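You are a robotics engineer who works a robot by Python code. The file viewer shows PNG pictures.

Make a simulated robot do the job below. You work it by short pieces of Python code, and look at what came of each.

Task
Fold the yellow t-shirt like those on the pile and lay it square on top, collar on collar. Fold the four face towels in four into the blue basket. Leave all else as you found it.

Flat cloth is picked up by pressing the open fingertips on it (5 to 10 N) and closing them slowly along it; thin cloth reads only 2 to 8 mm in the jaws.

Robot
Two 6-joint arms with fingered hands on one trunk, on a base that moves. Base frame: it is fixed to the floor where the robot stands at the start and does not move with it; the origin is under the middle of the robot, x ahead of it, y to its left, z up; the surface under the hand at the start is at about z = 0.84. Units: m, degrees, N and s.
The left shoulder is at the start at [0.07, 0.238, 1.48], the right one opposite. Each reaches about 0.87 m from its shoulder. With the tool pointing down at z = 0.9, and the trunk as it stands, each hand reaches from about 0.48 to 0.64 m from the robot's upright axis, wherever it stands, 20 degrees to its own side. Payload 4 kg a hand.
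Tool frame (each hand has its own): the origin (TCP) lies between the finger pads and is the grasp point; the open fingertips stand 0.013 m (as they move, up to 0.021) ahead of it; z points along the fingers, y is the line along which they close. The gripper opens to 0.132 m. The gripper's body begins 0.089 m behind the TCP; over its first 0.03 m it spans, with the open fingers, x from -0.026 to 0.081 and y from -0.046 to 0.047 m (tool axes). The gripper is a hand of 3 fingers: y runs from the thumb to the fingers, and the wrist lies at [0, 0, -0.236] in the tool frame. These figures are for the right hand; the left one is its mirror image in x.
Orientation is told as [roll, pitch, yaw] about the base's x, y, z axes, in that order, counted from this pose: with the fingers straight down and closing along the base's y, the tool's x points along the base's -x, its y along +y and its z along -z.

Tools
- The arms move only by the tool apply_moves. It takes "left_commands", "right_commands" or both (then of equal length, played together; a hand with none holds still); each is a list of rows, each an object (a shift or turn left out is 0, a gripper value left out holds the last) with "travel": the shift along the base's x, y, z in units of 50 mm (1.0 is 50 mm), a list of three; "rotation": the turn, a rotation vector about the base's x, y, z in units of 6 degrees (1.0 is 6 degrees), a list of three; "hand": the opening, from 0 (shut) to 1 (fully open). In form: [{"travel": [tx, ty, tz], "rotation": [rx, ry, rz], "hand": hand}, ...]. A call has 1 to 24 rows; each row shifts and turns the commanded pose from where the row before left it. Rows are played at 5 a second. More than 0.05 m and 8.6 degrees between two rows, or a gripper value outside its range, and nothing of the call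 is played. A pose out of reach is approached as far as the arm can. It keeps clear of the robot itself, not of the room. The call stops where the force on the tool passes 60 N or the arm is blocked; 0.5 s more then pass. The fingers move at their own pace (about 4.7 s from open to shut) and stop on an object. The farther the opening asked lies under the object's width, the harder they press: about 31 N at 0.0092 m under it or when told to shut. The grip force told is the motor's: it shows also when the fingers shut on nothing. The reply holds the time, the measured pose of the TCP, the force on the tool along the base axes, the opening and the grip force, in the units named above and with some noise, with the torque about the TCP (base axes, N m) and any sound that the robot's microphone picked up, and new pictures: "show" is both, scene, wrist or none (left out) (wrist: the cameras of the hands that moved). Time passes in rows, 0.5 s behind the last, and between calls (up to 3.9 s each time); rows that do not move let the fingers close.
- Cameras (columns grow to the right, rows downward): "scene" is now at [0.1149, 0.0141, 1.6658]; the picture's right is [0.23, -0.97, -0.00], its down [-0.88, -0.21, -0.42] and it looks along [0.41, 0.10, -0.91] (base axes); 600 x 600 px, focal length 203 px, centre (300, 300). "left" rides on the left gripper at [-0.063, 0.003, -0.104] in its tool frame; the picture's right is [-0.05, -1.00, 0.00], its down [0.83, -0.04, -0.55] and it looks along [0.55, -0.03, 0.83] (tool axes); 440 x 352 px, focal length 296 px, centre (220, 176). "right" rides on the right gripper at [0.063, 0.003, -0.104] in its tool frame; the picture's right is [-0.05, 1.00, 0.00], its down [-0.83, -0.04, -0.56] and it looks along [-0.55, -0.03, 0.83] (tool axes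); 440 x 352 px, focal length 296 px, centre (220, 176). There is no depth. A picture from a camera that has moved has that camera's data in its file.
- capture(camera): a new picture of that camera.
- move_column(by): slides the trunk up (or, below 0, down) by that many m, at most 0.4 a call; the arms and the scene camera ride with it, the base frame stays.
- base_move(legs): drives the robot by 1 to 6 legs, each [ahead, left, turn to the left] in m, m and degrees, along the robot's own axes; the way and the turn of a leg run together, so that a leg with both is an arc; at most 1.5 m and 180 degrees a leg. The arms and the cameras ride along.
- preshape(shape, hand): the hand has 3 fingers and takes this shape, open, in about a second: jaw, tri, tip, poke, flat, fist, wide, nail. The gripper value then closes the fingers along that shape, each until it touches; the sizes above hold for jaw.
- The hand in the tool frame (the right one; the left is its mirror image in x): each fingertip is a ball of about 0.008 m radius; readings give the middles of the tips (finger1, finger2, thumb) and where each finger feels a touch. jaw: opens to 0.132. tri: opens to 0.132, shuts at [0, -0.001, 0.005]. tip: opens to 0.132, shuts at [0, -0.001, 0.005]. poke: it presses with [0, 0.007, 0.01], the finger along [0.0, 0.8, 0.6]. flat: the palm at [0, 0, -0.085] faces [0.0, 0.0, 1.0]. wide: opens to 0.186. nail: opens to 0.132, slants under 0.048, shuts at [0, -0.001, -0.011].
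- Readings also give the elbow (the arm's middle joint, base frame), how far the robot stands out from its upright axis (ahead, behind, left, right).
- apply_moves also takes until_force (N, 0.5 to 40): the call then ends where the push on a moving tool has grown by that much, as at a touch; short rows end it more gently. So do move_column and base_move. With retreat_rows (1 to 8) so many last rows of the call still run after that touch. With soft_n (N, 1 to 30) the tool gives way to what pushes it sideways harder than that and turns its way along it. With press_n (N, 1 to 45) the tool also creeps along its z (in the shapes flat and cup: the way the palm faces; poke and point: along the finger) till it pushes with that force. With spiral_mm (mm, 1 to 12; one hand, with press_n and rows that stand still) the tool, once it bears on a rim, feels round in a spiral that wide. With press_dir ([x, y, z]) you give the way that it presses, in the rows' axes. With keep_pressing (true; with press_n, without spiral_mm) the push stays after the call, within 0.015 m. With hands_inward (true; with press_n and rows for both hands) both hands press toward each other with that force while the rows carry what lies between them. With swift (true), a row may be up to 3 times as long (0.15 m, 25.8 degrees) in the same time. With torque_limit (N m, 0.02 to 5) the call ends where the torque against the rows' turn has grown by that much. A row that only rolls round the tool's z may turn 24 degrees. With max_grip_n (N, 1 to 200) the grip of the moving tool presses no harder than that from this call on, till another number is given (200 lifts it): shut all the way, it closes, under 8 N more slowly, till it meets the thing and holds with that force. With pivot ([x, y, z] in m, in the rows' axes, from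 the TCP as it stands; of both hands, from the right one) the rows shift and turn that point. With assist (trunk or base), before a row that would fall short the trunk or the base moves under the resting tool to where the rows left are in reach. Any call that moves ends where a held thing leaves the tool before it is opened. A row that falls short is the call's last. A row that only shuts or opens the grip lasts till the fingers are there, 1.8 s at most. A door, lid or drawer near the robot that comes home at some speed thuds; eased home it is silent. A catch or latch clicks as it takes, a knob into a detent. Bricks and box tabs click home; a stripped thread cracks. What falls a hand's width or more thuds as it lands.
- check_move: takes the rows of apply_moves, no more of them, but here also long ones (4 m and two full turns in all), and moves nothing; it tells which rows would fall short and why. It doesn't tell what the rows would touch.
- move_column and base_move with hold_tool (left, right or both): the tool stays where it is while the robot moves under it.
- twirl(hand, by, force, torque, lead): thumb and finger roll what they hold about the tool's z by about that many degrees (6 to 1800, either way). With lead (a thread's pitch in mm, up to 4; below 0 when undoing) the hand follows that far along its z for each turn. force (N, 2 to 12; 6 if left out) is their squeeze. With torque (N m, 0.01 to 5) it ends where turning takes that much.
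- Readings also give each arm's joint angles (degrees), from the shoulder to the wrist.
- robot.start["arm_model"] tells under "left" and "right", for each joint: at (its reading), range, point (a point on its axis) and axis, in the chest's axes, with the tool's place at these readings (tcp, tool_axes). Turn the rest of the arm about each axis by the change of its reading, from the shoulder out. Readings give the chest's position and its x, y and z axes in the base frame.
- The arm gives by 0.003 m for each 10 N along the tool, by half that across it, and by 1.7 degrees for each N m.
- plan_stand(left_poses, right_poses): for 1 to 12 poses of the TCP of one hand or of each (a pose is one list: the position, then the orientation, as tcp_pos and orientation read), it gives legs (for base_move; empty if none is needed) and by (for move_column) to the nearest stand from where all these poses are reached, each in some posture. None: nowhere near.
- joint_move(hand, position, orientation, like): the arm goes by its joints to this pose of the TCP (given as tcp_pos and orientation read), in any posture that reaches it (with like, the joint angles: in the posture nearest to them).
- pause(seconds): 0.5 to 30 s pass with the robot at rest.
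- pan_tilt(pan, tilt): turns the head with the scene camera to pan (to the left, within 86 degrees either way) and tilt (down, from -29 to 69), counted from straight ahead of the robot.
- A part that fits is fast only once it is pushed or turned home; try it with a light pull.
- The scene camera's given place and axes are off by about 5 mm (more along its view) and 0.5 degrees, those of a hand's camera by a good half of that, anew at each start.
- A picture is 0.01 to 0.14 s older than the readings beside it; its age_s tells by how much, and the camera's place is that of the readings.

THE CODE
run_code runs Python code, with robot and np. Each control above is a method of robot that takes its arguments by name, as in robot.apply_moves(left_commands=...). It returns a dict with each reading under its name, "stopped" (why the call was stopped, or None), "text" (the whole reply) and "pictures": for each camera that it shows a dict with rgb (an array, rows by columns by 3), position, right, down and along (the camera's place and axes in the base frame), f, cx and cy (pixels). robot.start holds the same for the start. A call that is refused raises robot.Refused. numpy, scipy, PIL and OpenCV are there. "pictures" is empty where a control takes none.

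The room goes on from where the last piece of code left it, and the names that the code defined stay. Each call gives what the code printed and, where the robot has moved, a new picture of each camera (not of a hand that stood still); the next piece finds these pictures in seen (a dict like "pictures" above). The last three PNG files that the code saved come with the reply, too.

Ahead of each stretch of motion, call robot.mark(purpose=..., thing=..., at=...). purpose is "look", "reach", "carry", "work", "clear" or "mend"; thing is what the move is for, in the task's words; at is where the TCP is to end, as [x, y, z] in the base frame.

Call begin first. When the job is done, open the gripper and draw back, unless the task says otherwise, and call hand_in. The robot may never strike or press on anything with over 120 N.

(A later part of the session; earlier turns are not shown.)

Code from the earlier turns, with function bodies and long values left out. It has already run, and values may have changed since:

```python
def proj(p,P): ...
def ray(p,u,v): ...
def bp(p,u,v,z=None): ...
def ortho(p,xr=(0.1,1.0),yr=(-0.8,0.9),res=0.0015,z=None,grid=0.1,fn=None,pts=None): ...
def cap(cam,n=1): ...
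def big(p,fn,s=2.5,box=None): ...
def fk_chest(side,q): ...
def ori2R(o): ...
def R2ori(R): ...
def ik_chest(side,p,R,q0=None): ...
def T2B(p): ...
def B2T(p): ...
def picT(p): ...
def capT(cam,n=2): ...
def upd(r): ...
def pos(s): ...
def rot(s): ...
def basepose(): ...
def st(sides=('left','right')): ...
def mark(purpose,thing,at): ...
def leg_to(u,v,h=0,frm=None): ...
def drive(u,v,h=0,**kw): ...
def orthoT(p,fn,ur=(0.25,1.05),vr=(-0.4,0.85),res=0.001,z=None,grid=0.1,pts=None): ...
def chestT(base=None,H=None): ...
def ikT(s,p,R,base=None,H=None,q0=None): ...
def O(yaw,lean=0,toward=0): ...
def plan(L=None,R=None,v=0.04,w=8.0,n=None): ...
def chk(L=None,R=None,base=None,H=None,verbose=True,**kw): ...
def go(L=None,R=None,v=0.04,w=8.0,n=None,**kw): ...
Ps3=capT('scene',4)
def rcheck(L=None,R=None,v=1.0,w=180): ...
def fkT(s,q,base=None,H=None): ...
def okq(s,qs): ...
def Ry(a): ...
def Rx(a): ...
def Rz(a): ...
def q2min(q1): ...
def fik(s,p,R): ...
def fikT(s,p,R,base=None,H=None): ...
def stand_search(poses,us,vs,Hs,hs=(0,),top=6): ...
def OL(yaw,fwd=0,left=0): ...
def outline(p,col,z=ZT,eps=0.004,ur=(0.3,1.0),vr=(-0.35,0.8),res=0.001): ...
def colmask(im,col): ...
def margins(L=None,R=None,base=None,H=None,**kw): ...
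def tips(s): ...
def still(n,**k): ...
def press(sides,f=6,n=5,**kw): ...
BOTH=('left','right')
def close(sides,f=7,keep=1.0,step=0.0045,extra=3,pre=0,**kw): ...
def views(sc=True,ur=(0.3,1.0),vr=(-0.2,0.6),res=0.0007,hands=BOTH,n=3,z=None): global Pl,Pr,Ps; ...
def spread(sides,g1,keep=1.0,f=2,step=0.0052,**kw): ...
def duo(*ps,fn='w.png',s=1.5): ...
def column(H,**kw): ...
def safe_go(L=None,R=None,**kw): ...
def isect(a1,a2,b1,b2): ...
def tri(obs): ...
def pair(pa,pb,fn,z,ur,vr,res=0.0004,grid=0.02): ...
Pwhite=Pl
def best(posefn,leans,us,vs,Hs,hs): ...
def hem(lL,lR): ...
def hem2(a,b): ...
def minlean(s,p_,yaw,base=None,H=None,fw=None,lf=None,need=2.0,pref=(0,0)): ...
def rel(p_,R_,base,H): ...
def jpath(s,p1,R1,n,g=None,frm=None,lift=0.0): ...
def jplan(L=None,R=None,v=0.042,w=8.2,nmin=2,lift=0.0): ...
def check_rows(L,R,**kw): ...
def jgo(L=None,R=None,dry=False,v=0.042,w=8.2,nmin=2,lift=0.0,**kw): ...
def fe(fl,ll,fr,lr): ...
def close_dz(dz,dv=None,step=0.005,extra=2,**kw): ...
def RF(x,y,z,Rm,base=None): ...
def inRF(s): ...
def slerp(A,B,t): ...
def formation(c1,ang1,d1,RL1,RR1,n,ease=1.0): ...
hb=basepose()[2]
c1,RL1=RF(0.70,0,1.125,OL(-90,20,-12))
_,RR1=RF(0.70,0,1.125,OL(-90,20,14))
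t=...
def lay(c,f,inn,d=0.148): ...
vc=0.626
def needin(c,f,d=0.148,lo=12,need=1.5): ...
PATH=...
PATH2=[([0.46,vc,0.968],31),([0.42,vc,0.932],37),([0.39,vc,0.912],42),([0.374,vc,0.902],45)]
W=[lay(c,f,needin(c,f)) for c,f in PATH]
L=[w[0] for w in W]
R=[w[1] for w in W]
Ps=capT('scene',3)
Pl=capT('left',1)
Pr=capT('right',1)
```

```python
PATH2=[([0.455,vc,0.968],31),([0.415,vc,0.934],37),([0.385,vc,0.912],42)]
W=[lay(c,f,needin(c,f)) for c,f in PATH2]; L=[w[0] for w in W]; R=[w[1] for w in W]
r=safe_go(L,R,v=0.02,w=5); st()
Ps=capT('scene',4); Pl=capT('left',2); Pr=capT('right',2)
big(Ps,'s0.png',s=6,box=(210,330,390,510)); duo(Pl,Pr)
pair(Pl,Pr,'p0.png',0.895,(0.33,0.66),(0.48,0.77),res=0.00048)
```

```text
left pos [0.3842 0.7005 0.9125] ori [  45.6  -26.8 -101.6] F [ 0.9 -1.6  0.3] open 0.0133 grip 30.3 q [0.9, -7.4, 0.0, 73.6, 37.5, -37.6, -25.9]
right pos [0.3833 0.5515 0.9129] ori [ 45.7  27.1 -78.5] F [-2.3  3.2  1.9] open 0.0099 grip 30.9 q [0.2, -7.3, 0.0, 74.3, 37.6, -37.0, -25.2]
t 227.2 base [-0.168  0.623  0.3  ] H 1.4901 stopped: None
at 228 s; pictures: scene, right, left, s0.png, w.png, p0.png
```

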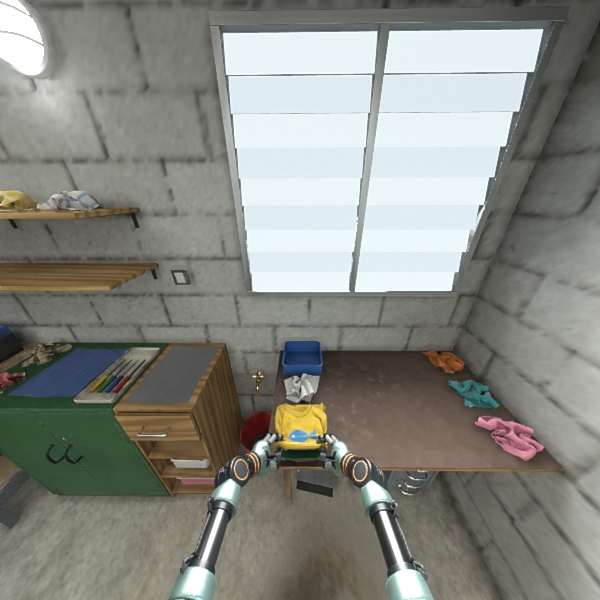

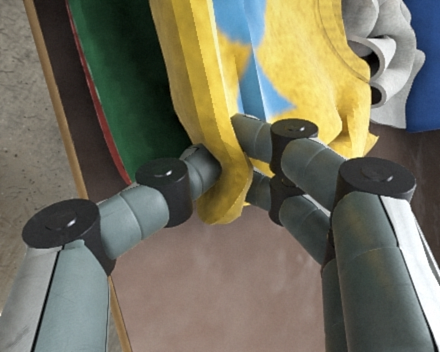

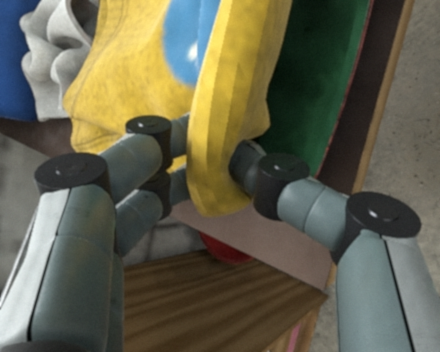

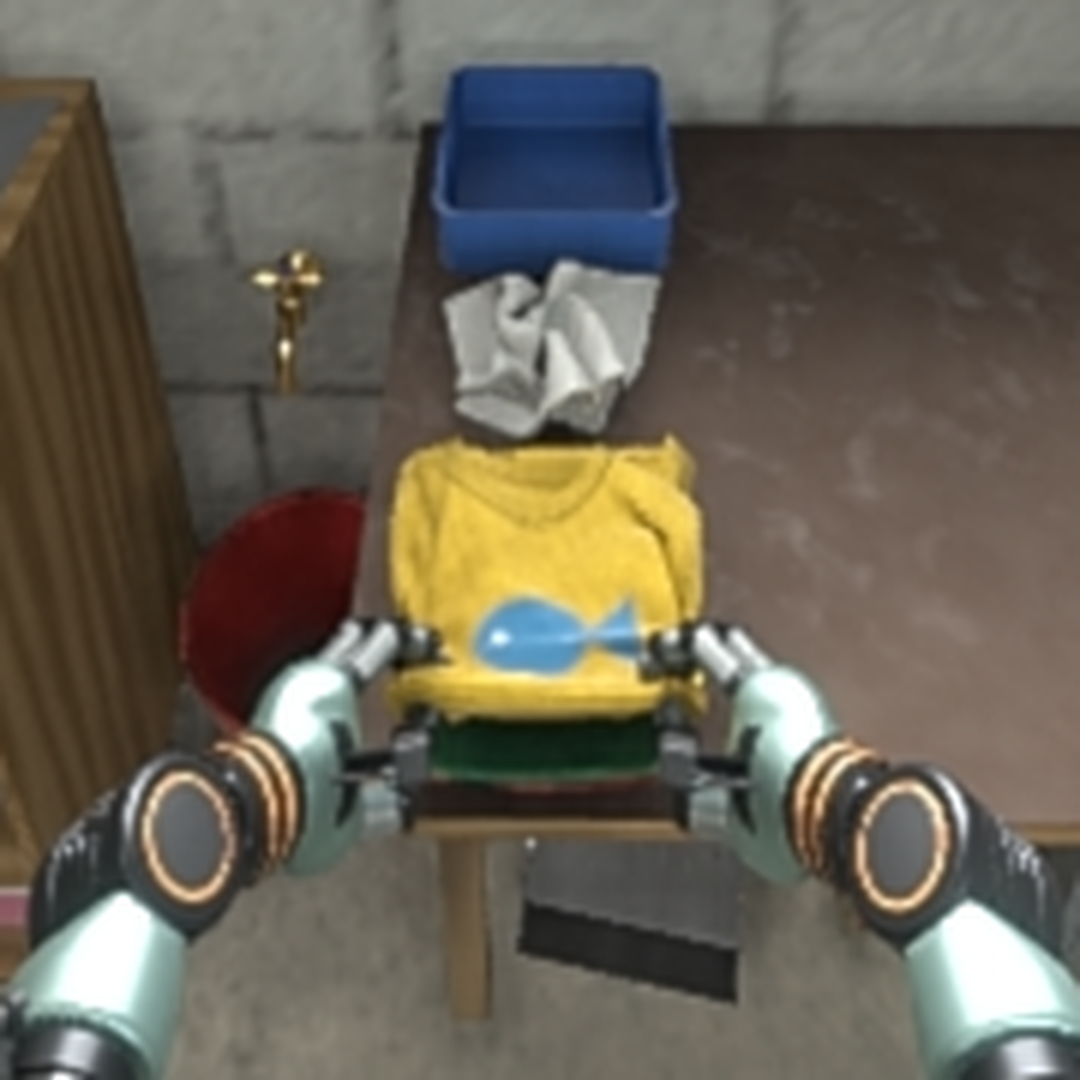

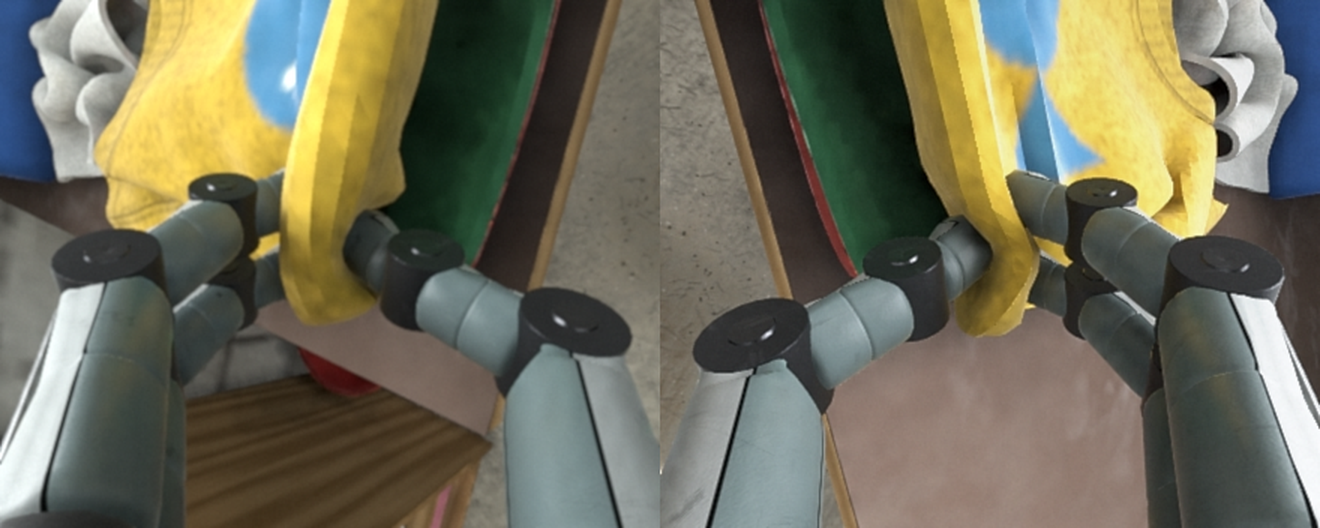

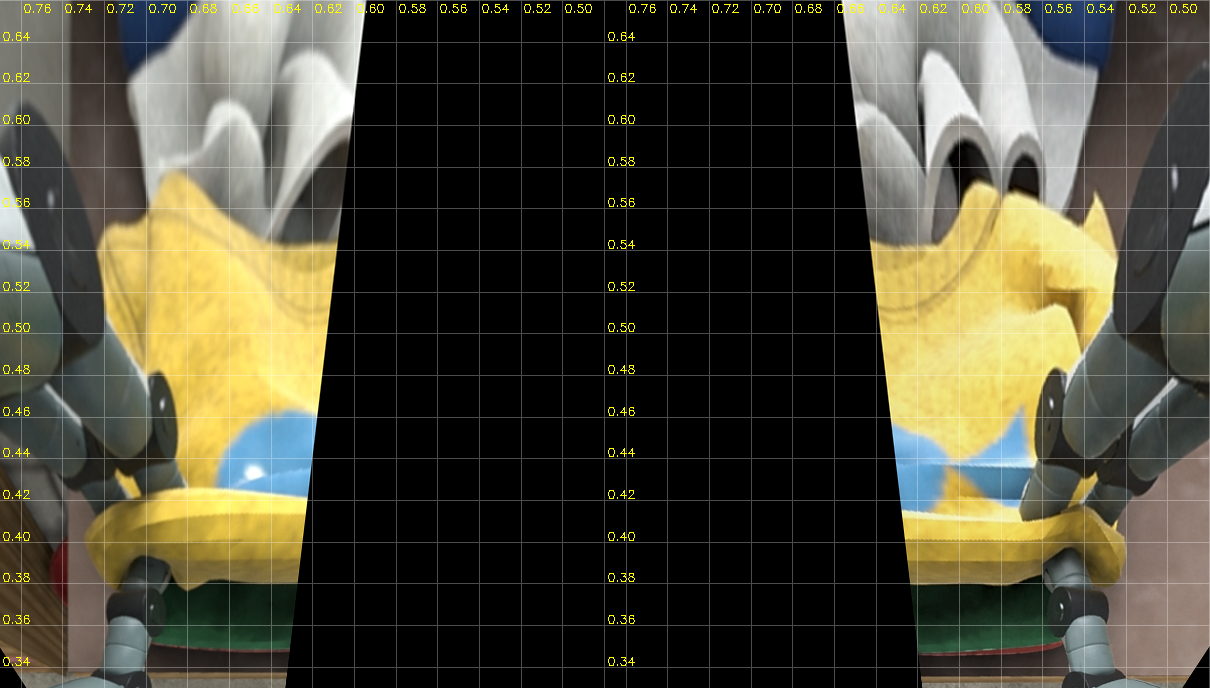

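```python
print('neck L',tri([(Pl,(64,108)),(Ps,(286.3,403))]))
print('neck R',tri([(Pr,(370,79)),(Ps,(312,404.5))]))
print('neck mid',tri([(Pl,(97,3)),(Pr,(341,5))]))
orthoT(Ps,'o0.png',ur=(0.3,0.68),vr=(0.45,0.8),res=0.0005,grid=0.02,z=0.9)
```

```text
neck L (array([0.5629, 0.6915, 0.8993]), [1.1, 0.2])
neck R (array([0.5535, 0.5789, 0.9026]), [3.1, 0.6])
neck mid (array([0.5035, 0.6253, 0.9152]), [1.7, 1.6])
at 228 s; pictures: o0.png
```

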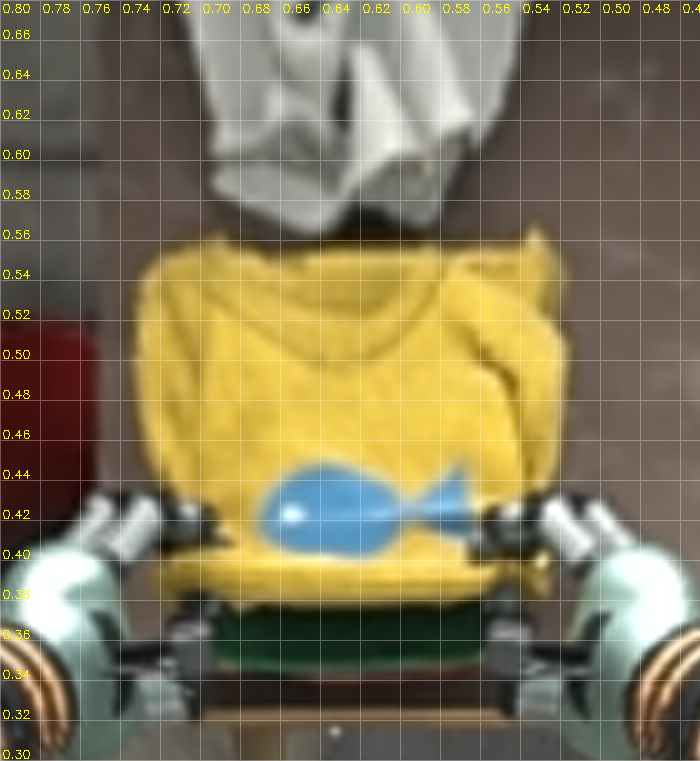

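```python
W=[lay([0.382,vc-0.002,0.903],45,30)]; L=[w[0] for w in W]; R=[w[1] for w in W]
r=safe_go(L,R,v=0.006,w=5); st()
pl0,pr0=pos('left'),pos('right')
L=[(pl0+[0,0,0.004],None,0.04),(pl0+[-0.03,0.008,0.008],OL(-90,42,-30),0.045),(pl0+[-0.07,0.035,0.04],OL(-90,34,-26),0.045)]
R=[(pr0+[0,0,0.004],None,0.04),(pr0+[-0.03,-0.008,0.008],OL(-90,42,30),0.045),(pr0+[-0.07,-0.035,0.04],OL(-90,34,26),0.045)]
print(margins(L,R))
mark('clear','yellow t-shirt',L[-1][0])
r=safe_go(L,R,v=0.025,n=[6,3,2]); st()
Ps=capT('scene',4); Pl=capT('left',2); Pr=capT('right',2)
duo(Pl,Pr); orthoT(Ps,'o0.png',ur=(0.3,0.68),vr=(0.45,0.8),res=0.0005,grid=0.02,z=0.9)
```

```text
left pos [0.3825 0.6983 0.9036] ori [  49.2  -26.9 -102.4] F [ 0.6 -1.6  2.5] open 0.0136 grip 30.7 q [0.3, -7.5, 0.0, 70.6, 44.7, -32.4, -33.7]
right pos [0.3829 0.5508 0.9022] ori [ 49.1  26.6 -77.5] F [-3.6  3.   3. ] open 0.0099 grip 30.5 q [-0.1, -7.1, 0.0, 70.9, 44.4, -31.9, -33.0]
t 228.8 base [-0.168  0.623  0.3  ] H 1.4901 stopped: None
{'left': (1.5, 0, 4), 'right': (1.9, 0, 4)}
left pos [0.3132 0.7325 0.9427] ori [ 36.4 -24.3 -98.1] F [0.1 0.1 0.1] open 0.0453 grip 0.1 q [-10.8, -6.2, 0.0, 96.2, 25.4, -53.9, -12.7]
right pos [0.3132 0.5151 0.9427] ori [ 36.1  24.6 -82.2] F [-2.3  0.8  1.3] open 0.0453 grip 0.0 q [-11.2, -5.3, 0.0, 96.7, 25.8, -53.6, -11.5]
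t 233.6 base [-0.168  0.623  0.3  ] H 1.49 stopped: None
at 234 s; pictures: scene, right, left, w.png, o0.png
```

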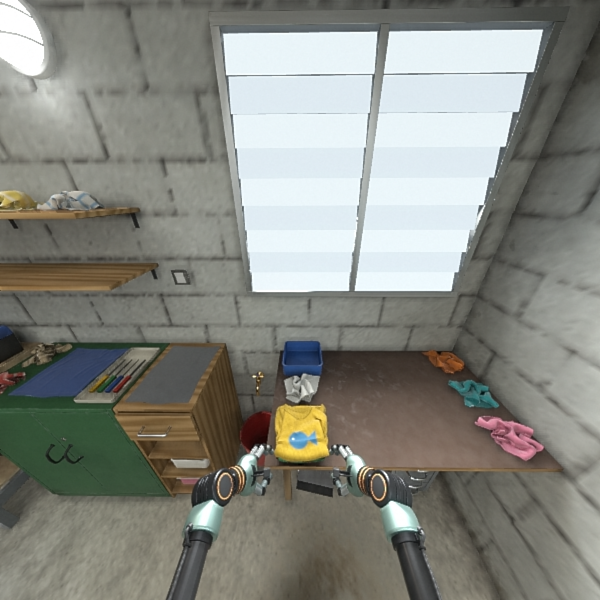

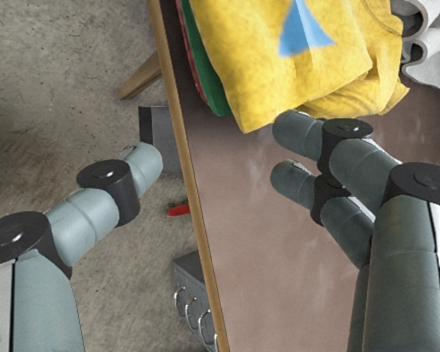

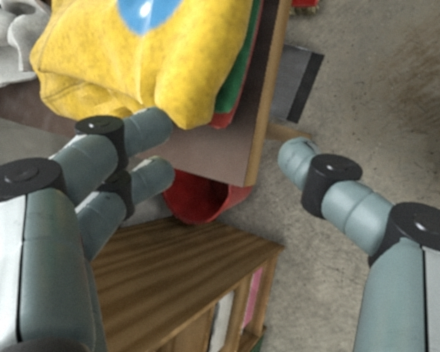

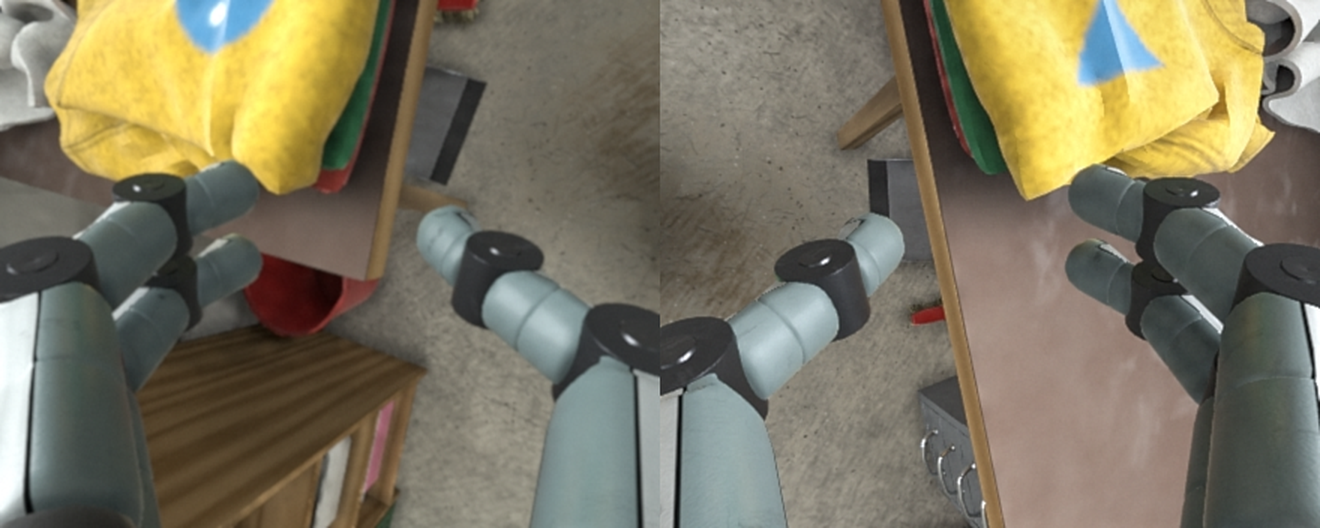

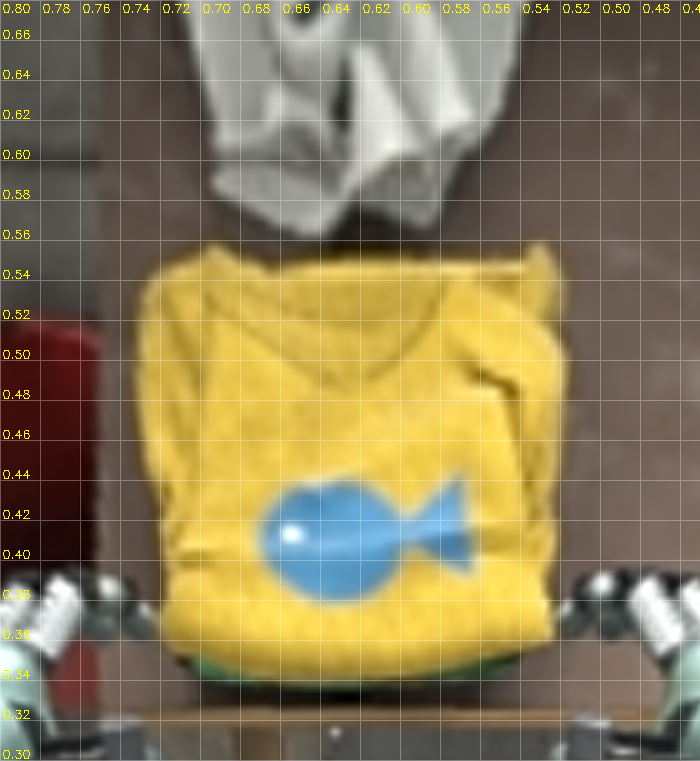

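```python
Pshirt=(Ps,Pl,Pr)
big(Pwhite,'s1.png',4,box=(120,0,420,230))
orthoT(Pwhite,'o1.png',ur=(0.56,0.84),vr=(0.48,0.78),res=0.0003,grid=0.02,z=0.85)
pair(Ps3,Ps,'p0.png',0.92,(0.70,1.0),(0.48,0.78),res=0.0005)
```

```text
at 234 s; pictures: s1.png, o1.png, p0.png
```

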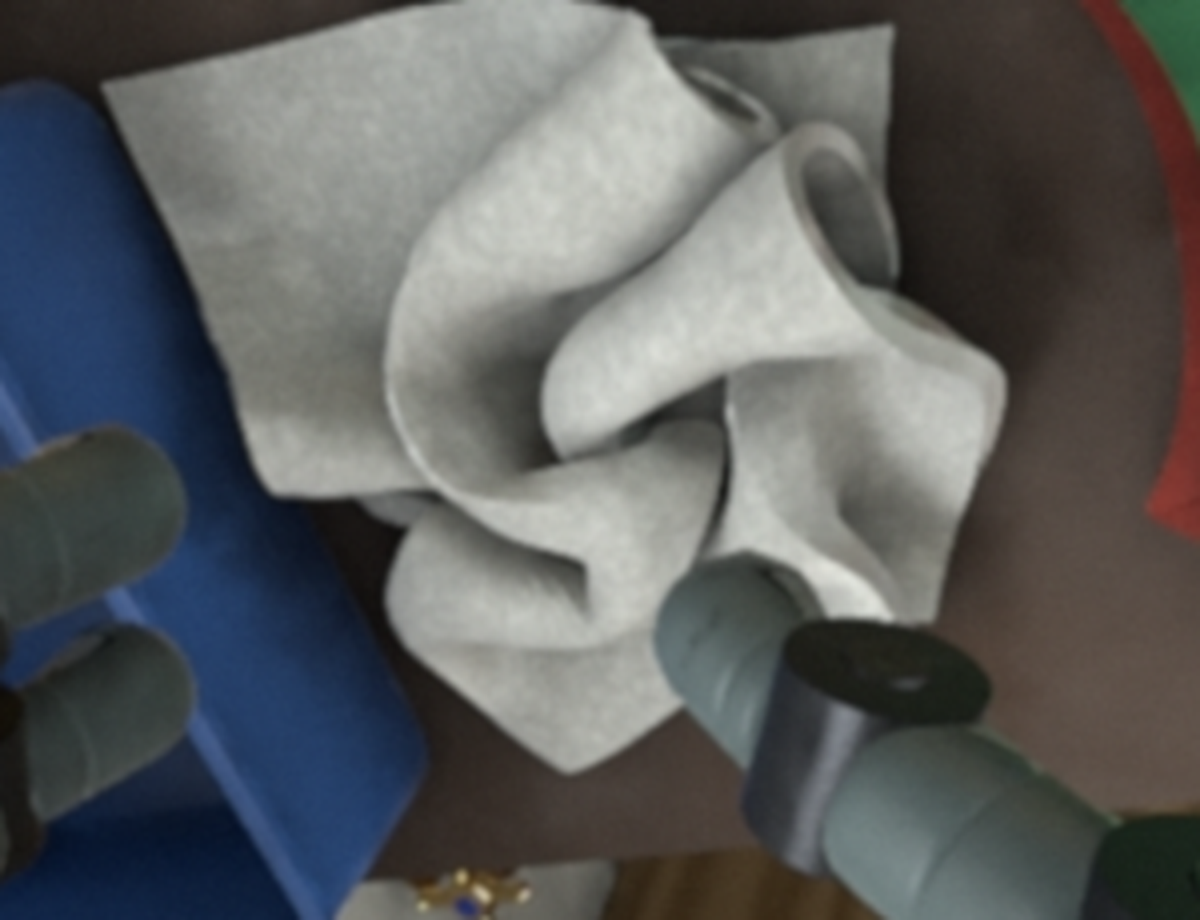

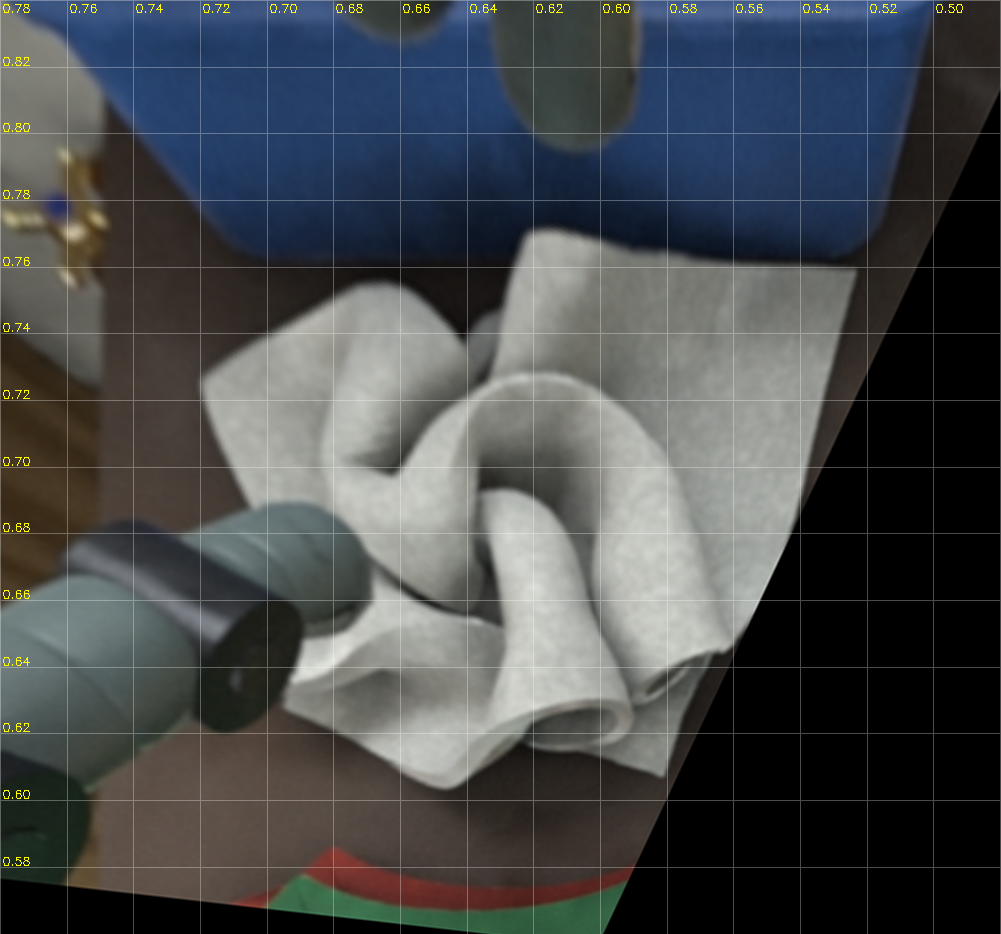

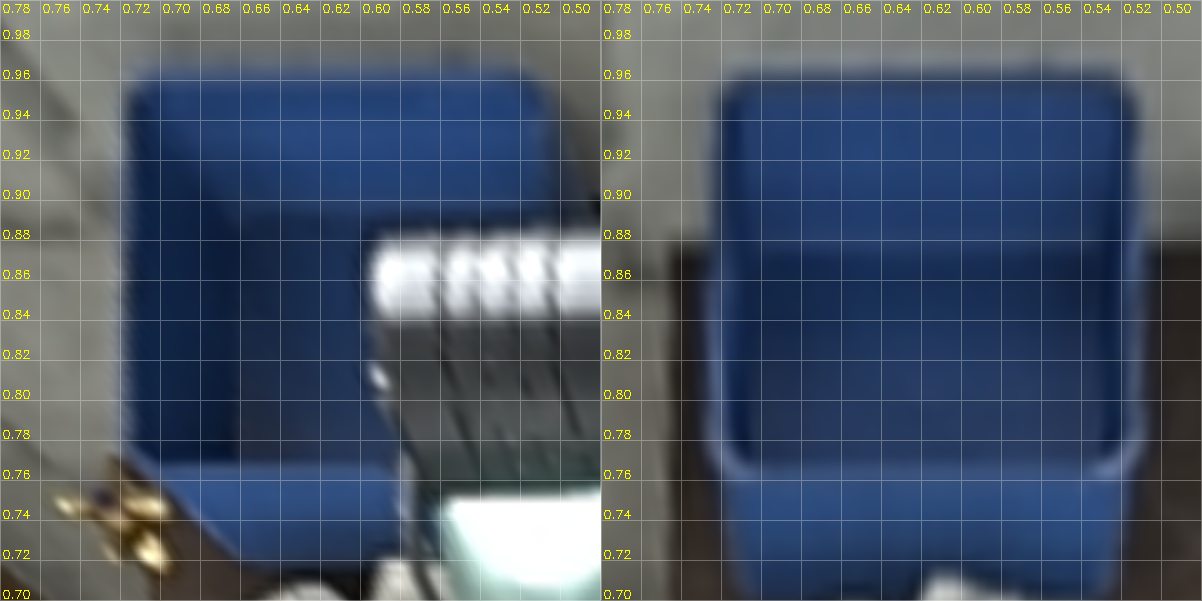

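```python
import inspect
st(BOTH)
```

```text
left pos [0.3132 0.7325 0.9427] ori [ 36.4 -24.3 -98.1] F [0.1 0.1 0.1] open 0.0453 grip 0.1 q [-10.8, -6.2, 0.0, 96.2, 25.4, -53.9, -12.7]
right pos [0.3132 0.5151 0.9427] ori [ 36.1  24.6 -82.2] F [-2.3  0.8  1.3] open 0.0453 grip 0.0 q [-11.2, -5.3, 0.0, 96.7, 25.8, -53.6, -11.5]
t 233.6 base [-0.168  0.623  0.3  ] H 1.49 stopped: None
at 234 s; pictures: none, as the robot has not moved
```

```python
Ps=capT('scene',3)
big(Ps,'a.png',1.6)
orthoT(Ps,'o0.png',ur=(0.3,1.0),vr=(-0.36,0.8),res=0.001,grid=0.1)
big(Pwhite,'b.png',2.5)
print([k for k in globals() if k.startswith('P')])
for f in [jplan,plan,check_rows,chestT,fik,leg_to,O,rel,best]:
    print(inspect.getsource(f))
```

```text
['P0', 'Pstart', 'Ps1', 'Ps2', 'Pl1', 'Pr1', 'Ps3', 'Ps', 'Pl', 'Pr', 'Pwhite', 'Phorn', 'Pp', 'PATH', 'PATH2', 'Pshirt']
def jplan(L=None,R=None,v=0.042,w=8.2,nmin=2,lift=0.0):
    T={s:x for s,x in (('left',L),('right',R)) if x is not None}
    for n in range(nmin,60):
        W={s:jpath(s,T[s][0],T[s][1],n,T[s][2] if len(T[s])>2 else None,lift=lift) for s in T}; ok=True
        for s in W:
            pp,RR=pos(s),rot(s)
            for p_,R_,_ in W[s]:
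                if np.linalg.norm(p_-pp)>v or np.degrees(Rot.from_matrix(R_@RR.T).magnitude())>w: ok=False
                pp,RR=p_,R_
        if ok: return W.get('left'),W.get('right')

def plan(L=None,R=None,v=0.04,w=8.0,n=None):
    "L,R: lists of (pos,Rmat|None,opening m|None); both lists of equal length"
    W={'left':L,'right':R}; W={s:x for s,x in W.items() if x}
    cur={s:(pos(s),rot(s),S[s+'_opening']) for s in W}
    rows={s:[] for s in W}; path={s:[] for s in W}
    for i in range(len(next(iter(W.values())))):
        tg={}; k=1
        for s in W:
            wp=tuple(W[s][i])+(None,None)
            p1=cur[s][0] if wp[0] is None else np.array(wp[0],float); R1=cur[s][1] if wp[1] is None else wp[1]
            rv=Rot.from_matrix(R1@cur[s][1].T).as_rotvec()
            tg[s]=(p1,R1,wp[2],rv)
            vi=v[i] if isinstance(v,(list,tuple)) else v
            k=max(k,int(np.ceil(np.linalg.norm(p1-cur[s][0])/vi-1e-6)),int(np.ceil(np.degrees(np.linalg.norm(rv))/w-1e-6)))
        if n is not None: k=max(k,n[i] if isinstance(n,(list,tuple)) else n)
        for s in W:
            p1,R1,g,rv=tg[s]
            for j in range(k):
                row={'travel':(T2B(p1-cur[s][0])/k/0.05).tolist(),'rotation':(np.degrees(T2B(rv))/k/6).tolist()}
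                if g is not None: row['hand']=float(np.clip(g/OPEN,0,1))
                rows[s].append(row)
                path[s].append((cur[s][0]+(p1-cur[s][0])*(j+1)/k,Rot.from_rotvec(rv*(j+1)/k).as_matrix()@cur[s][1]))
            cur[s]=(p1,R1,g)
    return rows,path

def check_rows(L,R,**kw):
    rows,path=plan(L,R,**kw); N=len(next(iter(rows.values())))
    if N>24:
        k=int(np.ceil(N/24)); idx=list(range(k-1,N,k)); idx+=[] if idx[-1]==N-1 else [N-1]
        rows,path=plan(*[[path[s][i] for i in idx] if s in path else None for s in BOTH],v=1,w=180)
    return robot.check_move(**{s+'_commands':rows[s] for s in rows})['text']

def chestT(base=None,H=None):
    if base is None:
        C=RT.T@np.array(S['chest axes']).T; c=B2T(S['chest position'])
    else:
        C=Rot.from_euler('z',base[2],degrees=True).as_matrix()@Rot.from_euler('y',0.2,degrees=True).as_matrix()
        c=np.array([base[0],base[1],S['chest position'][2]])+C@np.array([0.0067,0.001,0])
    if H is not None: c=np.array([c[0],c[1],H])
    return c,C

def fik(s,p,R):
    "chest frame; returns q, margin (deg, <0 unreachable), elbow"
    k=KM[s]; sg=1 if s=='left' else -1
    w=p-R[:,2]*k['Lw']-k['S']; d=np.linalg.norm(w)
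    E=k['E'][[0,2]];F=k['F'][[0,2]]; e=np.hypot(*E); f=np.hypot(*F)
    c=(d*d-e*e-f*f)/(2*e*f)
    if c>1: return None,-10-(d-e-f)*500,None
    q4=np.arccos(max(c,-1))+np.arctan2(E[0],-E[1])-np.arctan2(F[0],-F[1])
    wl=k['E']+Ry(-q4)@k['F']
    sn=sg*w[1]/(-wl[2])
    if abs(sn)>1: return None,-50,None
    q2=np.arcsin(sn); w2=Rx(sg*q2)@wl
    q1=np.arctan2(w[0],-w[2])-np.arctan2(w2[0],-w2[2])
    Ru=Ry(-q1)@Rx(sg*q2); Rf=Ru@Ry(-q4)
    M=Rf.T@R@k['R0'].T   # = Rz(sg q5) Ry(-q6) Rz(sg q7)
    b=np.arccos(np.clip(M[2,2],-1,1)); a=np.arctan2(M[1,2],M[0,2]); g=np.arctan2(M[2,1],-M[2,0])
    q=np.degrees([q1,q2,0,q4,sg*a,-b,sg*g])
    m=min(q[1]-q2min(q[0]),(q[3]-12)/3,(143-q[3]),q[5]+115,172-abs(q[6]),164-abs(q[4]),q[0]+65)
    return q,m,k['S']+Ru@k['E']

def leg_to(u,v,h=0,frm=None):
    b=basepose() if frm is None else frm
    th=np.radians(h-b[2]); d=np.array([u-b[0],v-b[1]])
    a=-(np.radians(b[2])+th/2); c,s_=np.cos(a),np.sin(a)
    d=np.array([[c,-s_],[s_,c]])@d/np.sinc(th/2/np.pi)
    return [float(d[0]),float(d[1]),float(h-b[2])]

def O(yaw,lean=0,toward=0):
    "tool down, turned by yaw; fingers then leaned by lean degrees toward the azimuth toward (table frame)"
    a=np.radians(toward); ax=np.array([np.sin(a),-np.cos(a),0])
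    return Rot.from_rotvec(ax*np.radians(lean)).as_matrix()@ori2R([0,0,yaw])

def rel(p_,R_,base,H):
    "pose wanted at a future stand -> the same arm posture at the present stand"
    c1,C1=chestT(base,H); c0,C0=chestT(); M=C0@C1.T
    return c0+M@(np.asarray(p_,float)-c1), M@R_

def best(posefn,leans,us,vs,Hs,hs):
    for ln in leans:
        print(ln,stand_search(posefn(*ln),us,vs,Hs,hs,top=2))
at 234 s; pictures: a.png, o0.png, b.png
```

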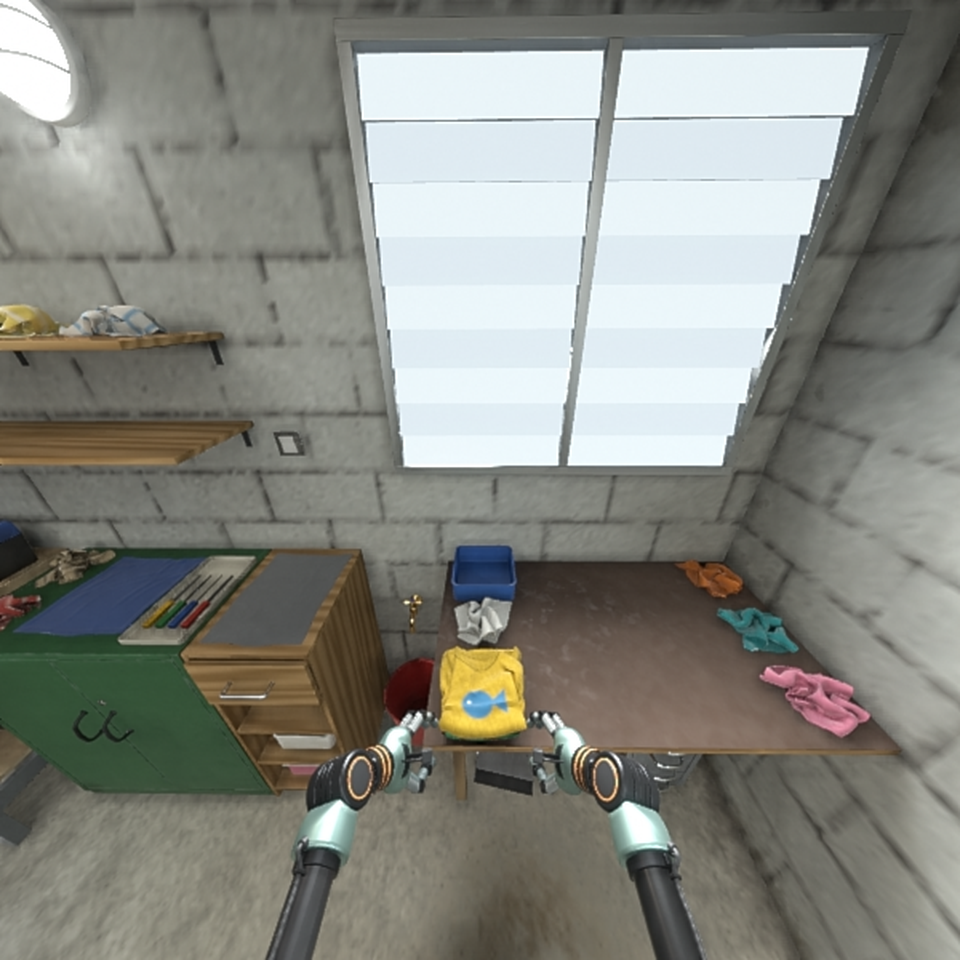

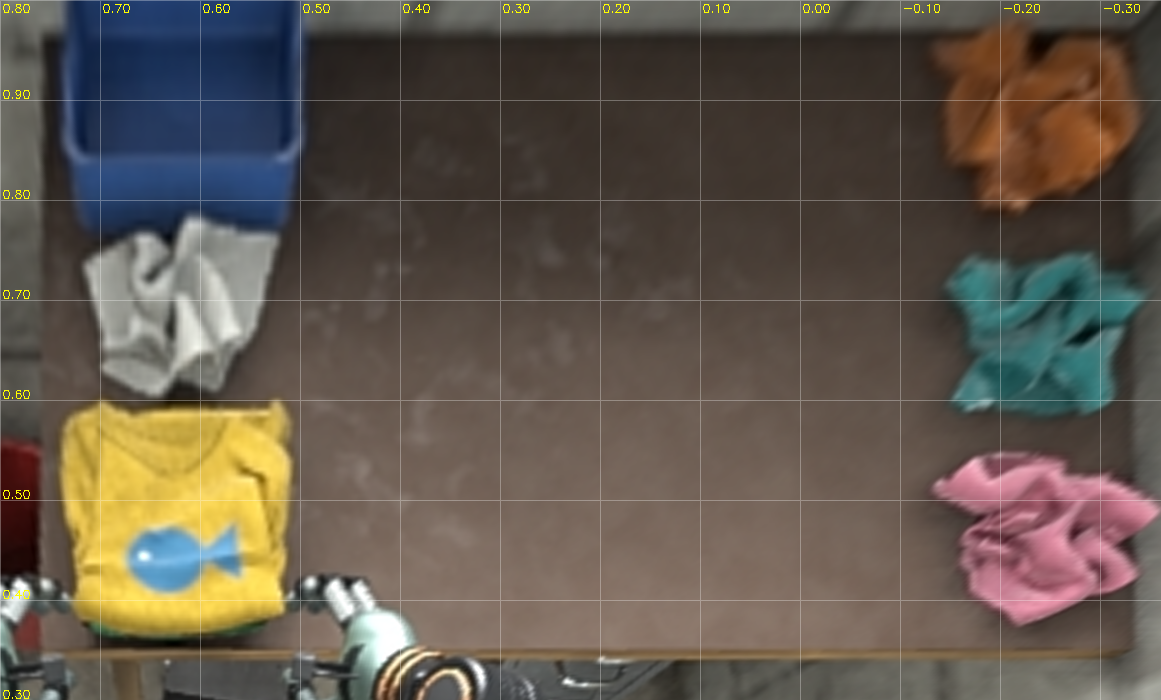

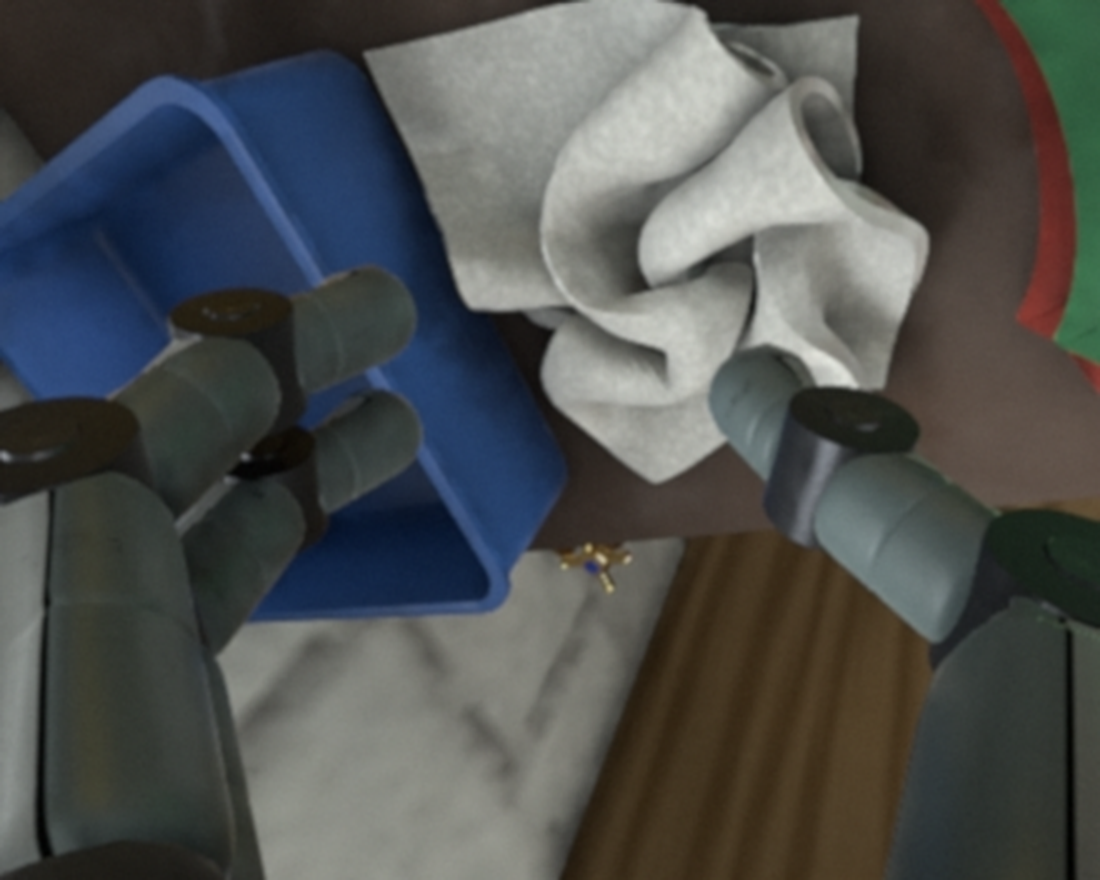

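```python
orthoT(Pwhite,'a.png',ur=(0.56,0.84),vr=(0.47,0.78),res=0.0003,grid=0.02,z=0.843)
big(Ps,'b.png',8,box=(270,330,340,420))
for nm,(x,y) in dict(FR=(365,52),FRe=(465,305),FRs=(560,3),FL=(655,481),FLe=(548,392),FLs=(725,442),NR=(858,16)).items():
    print(nm,[bp(Pwhite,x/2.5,y/2.5,z)[:2].round(3) for z in (0.843,0.855)])
for nm,(x,y) in dict(r1=(200,85),r2=(320,275),r3=(500,580),r4=(165,75)).items():
    print(nm,[bp(Pwhite,x/2.5,y/2.5,z)[:2].round(3) for z in (0.915,0.925)])
print(Pwhite['position'])
for ln in (0,4,8):
    poses=[('right',(0.738,0.545,0.853),OL(10,0,ln)),('left',(0.722,0.70,0.853),OL(-180,0,-ln))]
    print(ln,stand_search(poses,np.arange(0.04,0.22,0.01),[0.61,0.62,0.63],np.arange(1.27,1.49,0.02),top=4))
```

```text
FR [array([0.763, 0.522]), array([0.755, 0.524])]
FRe [array([0.777, 0.621]), array([0.768, 0.618])]
FRs [array([0.687, 0.541]), array([0.682, 0.542])]
FL [array([0.729, 0.723]), array([0.722, 0.715])]
FLe [array([0.759, 0.669]), array([0.751, 0.664])]
FLs [array([0.692, 0.709]), array([0.687, 0.702])]
NR [array([0.608, 0.582]), array([0.607, 0.581])]
r1 [array([0.77 , 0.517]), array([0.759, 0.52 ])]
r2 [array([0.768, 0.579]), array([0.758, 0.578])]
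r3 [array([0.77 , 0.712]), array([0.759, 0.703])]
r4 [array([0.78, 0.51]), array([0.769, 0.513])]
[0.58354343 0.56214556 1.0928    ]
0 [(2.9, 0.08, 0.61, 1.27, 0), (2.3, 0.08, 0.62, 1.27, 0), (2.2, 0.09, 0.61, 1.29, 0), (2.2, 0.08, 0.63, 1.29, 0)]
4 [(4.3, 0.08, 0.61, 1.27, 0), (3.5, 0.09, 0.61, 1.29, 0), (3.5, 0.08, 0.62, 1.27, 0), (3.3, 0.1, 0.61, 1.33, 0)]
8 [(5.7, 0.08, 0.61, 1.27, 0), (4.9, 0.09, 0.61, 1.31, 0), (4.9, 0.09, 0.61, 1.29, 0), (4.9, 0.08, 0.62, 1.27, 0)]
at 234 s; pictures: a.png, b.png
```

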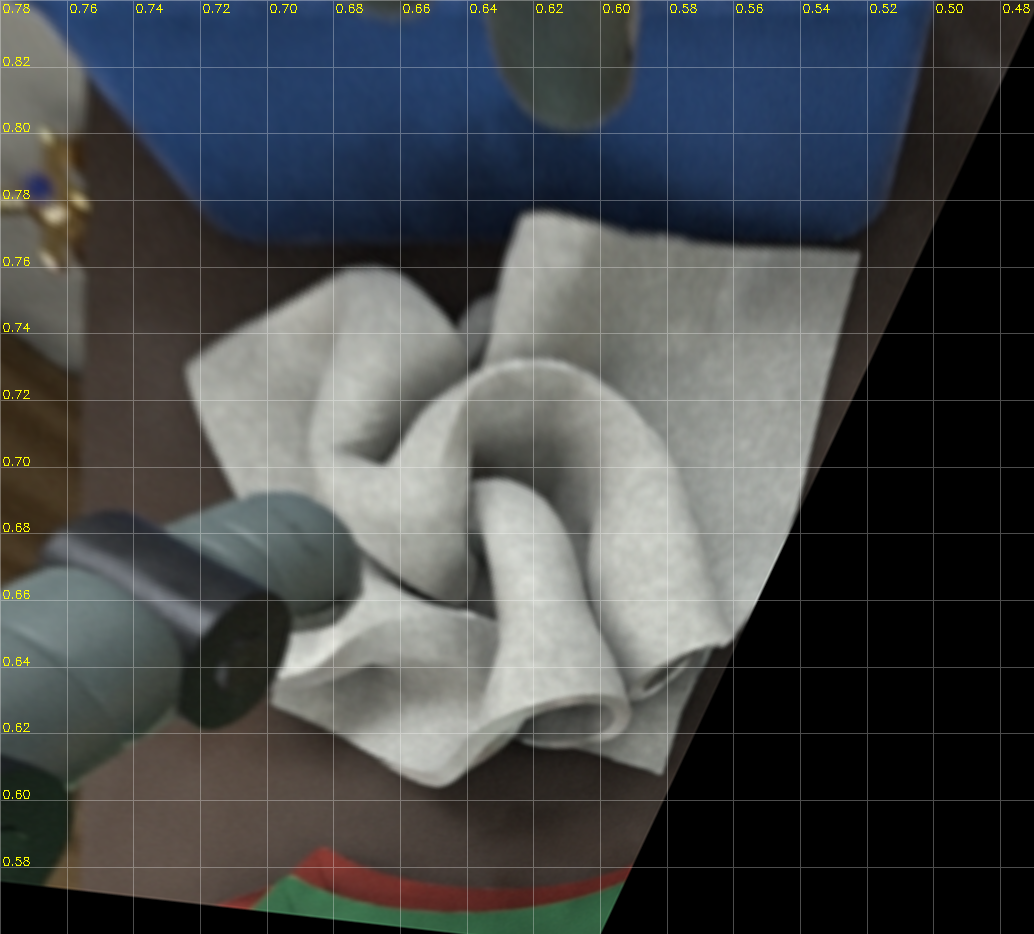

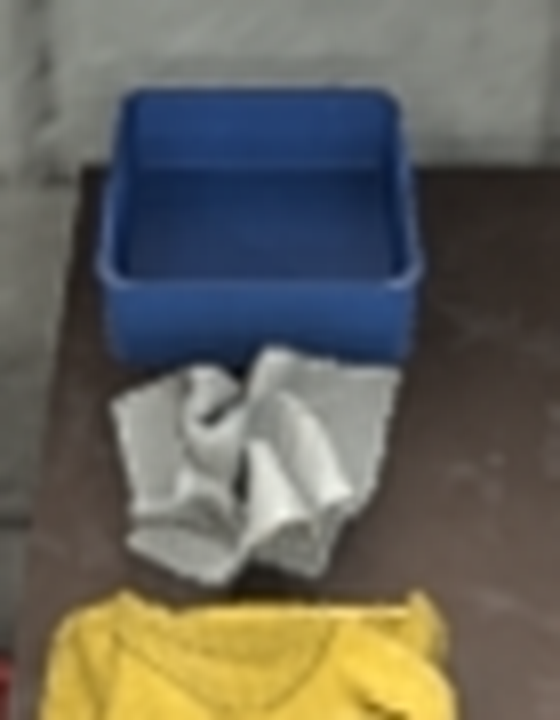

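```python
for (bu,H) in [(0.09,1.29),(0.10,1.33),(0.11,1.36),(0.12,1.39),(0.13,1.39),(0.15,1.42)]:
    B=(bu,0.622,0); out=[]
    for s,p,yaw,sg in (('right',(0.737,0.552),20,1),('left',(0.715,0.695),-210,-1)):
        for z in (0.853,0.90,0.95):
            d,f,l=minlean(s,(*p,z),yaw,B,H,fw=np.arange(-10,31,1),lf=np.arange(-20,21,1),need=1.0)
            out.append((s[0],z,f,l))
    print(bu,H,[(a,b,int(c) if c is not None else None,int(d) if d is not None else None) for a,b,c,d in out])
```

```text
0.09 1.29 [('r', 0.853, 0, 0), ('r', 0.9, 0, 0), ('r', 0.95, 0, 0), ('l', 0.853, -2, 0), ('l', 0.9, -3, -1), ('l', 0.95, -3, -2)]
0.1 1.33 [('r', 0.853, 0, 0), ('r', 0.9, 0, 0), ('r', 0.95, -1, 0), ('l', 0.853, -2, 0), ('l', 0.9, -4, -1), ('l', 0.95, -5, -2)]
0.11 1.36 [('r', 0.853, 0, 1), ('r', 0.9, -1, 0), ('r', 0.95, -2, 1), ('l', 0.853, -2, 0), ('l', 0.9, -4, -3), ('l', 0.95, -6, -3)]
0.12 1.39 [('r', 0.853, 2, 0), ('r', 0.9, -1, 0), ('r', 0.95, -3, 2), ('l', 0.853, -2, 0), ('l', 0.9, -5, -2), ('l', 0.95, -6, -5)]
0.13 1.39 [('r', 0.853, 0, 0), ('r', 0.9, -3, 0), ('r', 0.95, -5, 2), ('l', 0.853, -4, 0), ('l', 0.9, -7, -3), ('l', 0.95, -9, -4)]
0.15 1.42 [('r', 0.853, -1, 0), ('r', 0.9, -4, 3), ('r', 0.95, -6, 6), ('l', 0.853, -5, -1), ('l', 0.9, -8, -5), ('l', 0.95, -9, -9)]
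at 234 s; pictures: none, as the robot has not moved
```

```python
B=(0.10,0.615,0); H=1.32
pR,RR_=rel((0.722,0.535,0.945),OL(20,0,1),B,H); pL,RL_=rel((0.705,0.715,0.945),OL(-210,-2,-1),B,H)
print(pR,pL)
WL,WR=jgo(L=(pL,RL_,0.038),R=(pR,RR_,0.038),dry=True,lift=0.02)
for a,b in zip(WL,WR): print(a[0].round(3),b[0].round(3))
```

```text
[0.45205932 0.54706798 1.1163485 ] [0.43376451 0.72694137 1.11631125]
every row is in reach
left fingertips at the last pose, as now bent (base frame): [[0.573, 0.582, 1.113], [0.591, 0.565, 1.112], [0.625, 0.618, 1.112]]
right fingertips at the last pose, as now bent (base frame): [[0.561, 0.444, 1.111], [0.585, 0.447, 1.112], [0.58, 0.384, 1.112]] {'left': (0.5, 16, 17), 'right': (-0.2, 16, 17)} min z {'left': np.float64(0.947), 'right': np.float64(0.946)}
[0.324 0.728 0.947] [0.325 0.52  0.946]
[0.334 0.724 0.952] [0.337 0.525 0.951]
[0.344 0.725 0.957] [0.348 0.529 0.956]
[0.354 0.731 0.962] [0.36  0.525 0.96 ]
[0.364 0.736 0.968] [0.371 0.52  0.966]
[0.373 0.74  0.975] [0.381 0.516 0.973]
[0.382 0.745 0.983] [0.392 0.511 0.98 ]
[0.391 0.751 0.992] [0.402 0.505 0.988]
[0.399 0.758 1.001] [0.412 0.499 0.998]
[0.406 0.76  1.012] [0.42  0.502 1.009]
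[0.413 0.757 1.024] [0.428 0.507 1.021]
[0.419 0.753 1.037] [0.434 0.513 1.035]
[0.424 0.748 1.051] [0.44  0.518 1.049]
[0.427 0.741 1.066] [0.445 0.525 1.064]
[0.43  0.735 1.082] [0.448 0.532 1.081]
[0.432 0.73  1.099] [0.451 0.536 1.097]
[0.434 0.727 1.116] [0.452 0.547 1.116]
at 234 s; pictures: scene
```

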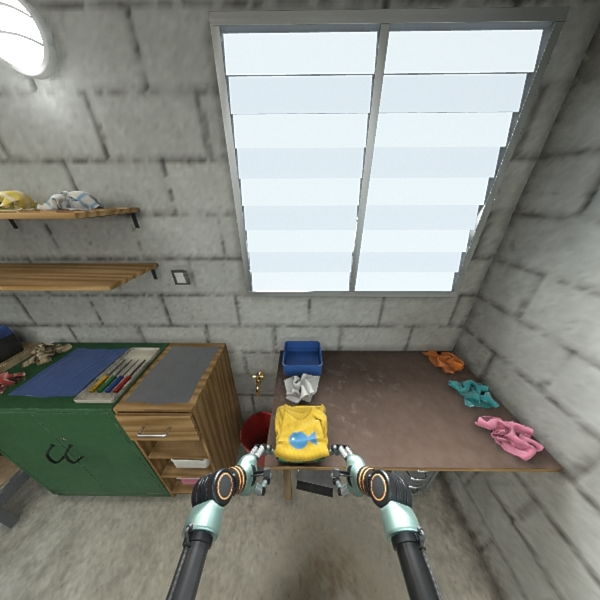

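```python
mark('reach','white face towel',(0.722,0.535,0.945))
jgo(L=(pL,RL_,0.038),R=(pR,RR_,0.038),lift=0.035)
drive(*B)
column(H)
upd(robot.pan_tilt(pan=0,tilt=50))
st()
views(ur=(0.55,1.0),vr=(0.4,0.85),res=0.0005)
pair(Pl,Pr,'p.png',0.843,(0.6,0.82),(0.48,0.76),0.0004)
```

```text
left pos [0.7012 0.7134 0.9472] ori [  1.5  -1.2 149.7] F [0.1 0.2 0.1] open 0.0384 grip 0.0 q [42.3, -16.4, 0.0, 65.4, -11.8, -110.0, -112.7]
right pos [0.7179 0.5324 0.9464] ori [ 1.  -0.5 20. ] F [ 0.1 -0.5  0.1] open 0.0386 grip 0.0 q [45.0, -17.5, 0.0, 60.1, -11.7, -105.6, -100.8]
t 244.1 base [ 0.102  0.613 -0.1  ] H 1.3202 stopped: None
at 244 s; pictures: scene, right, left, o0.png, w.png, p.png
```

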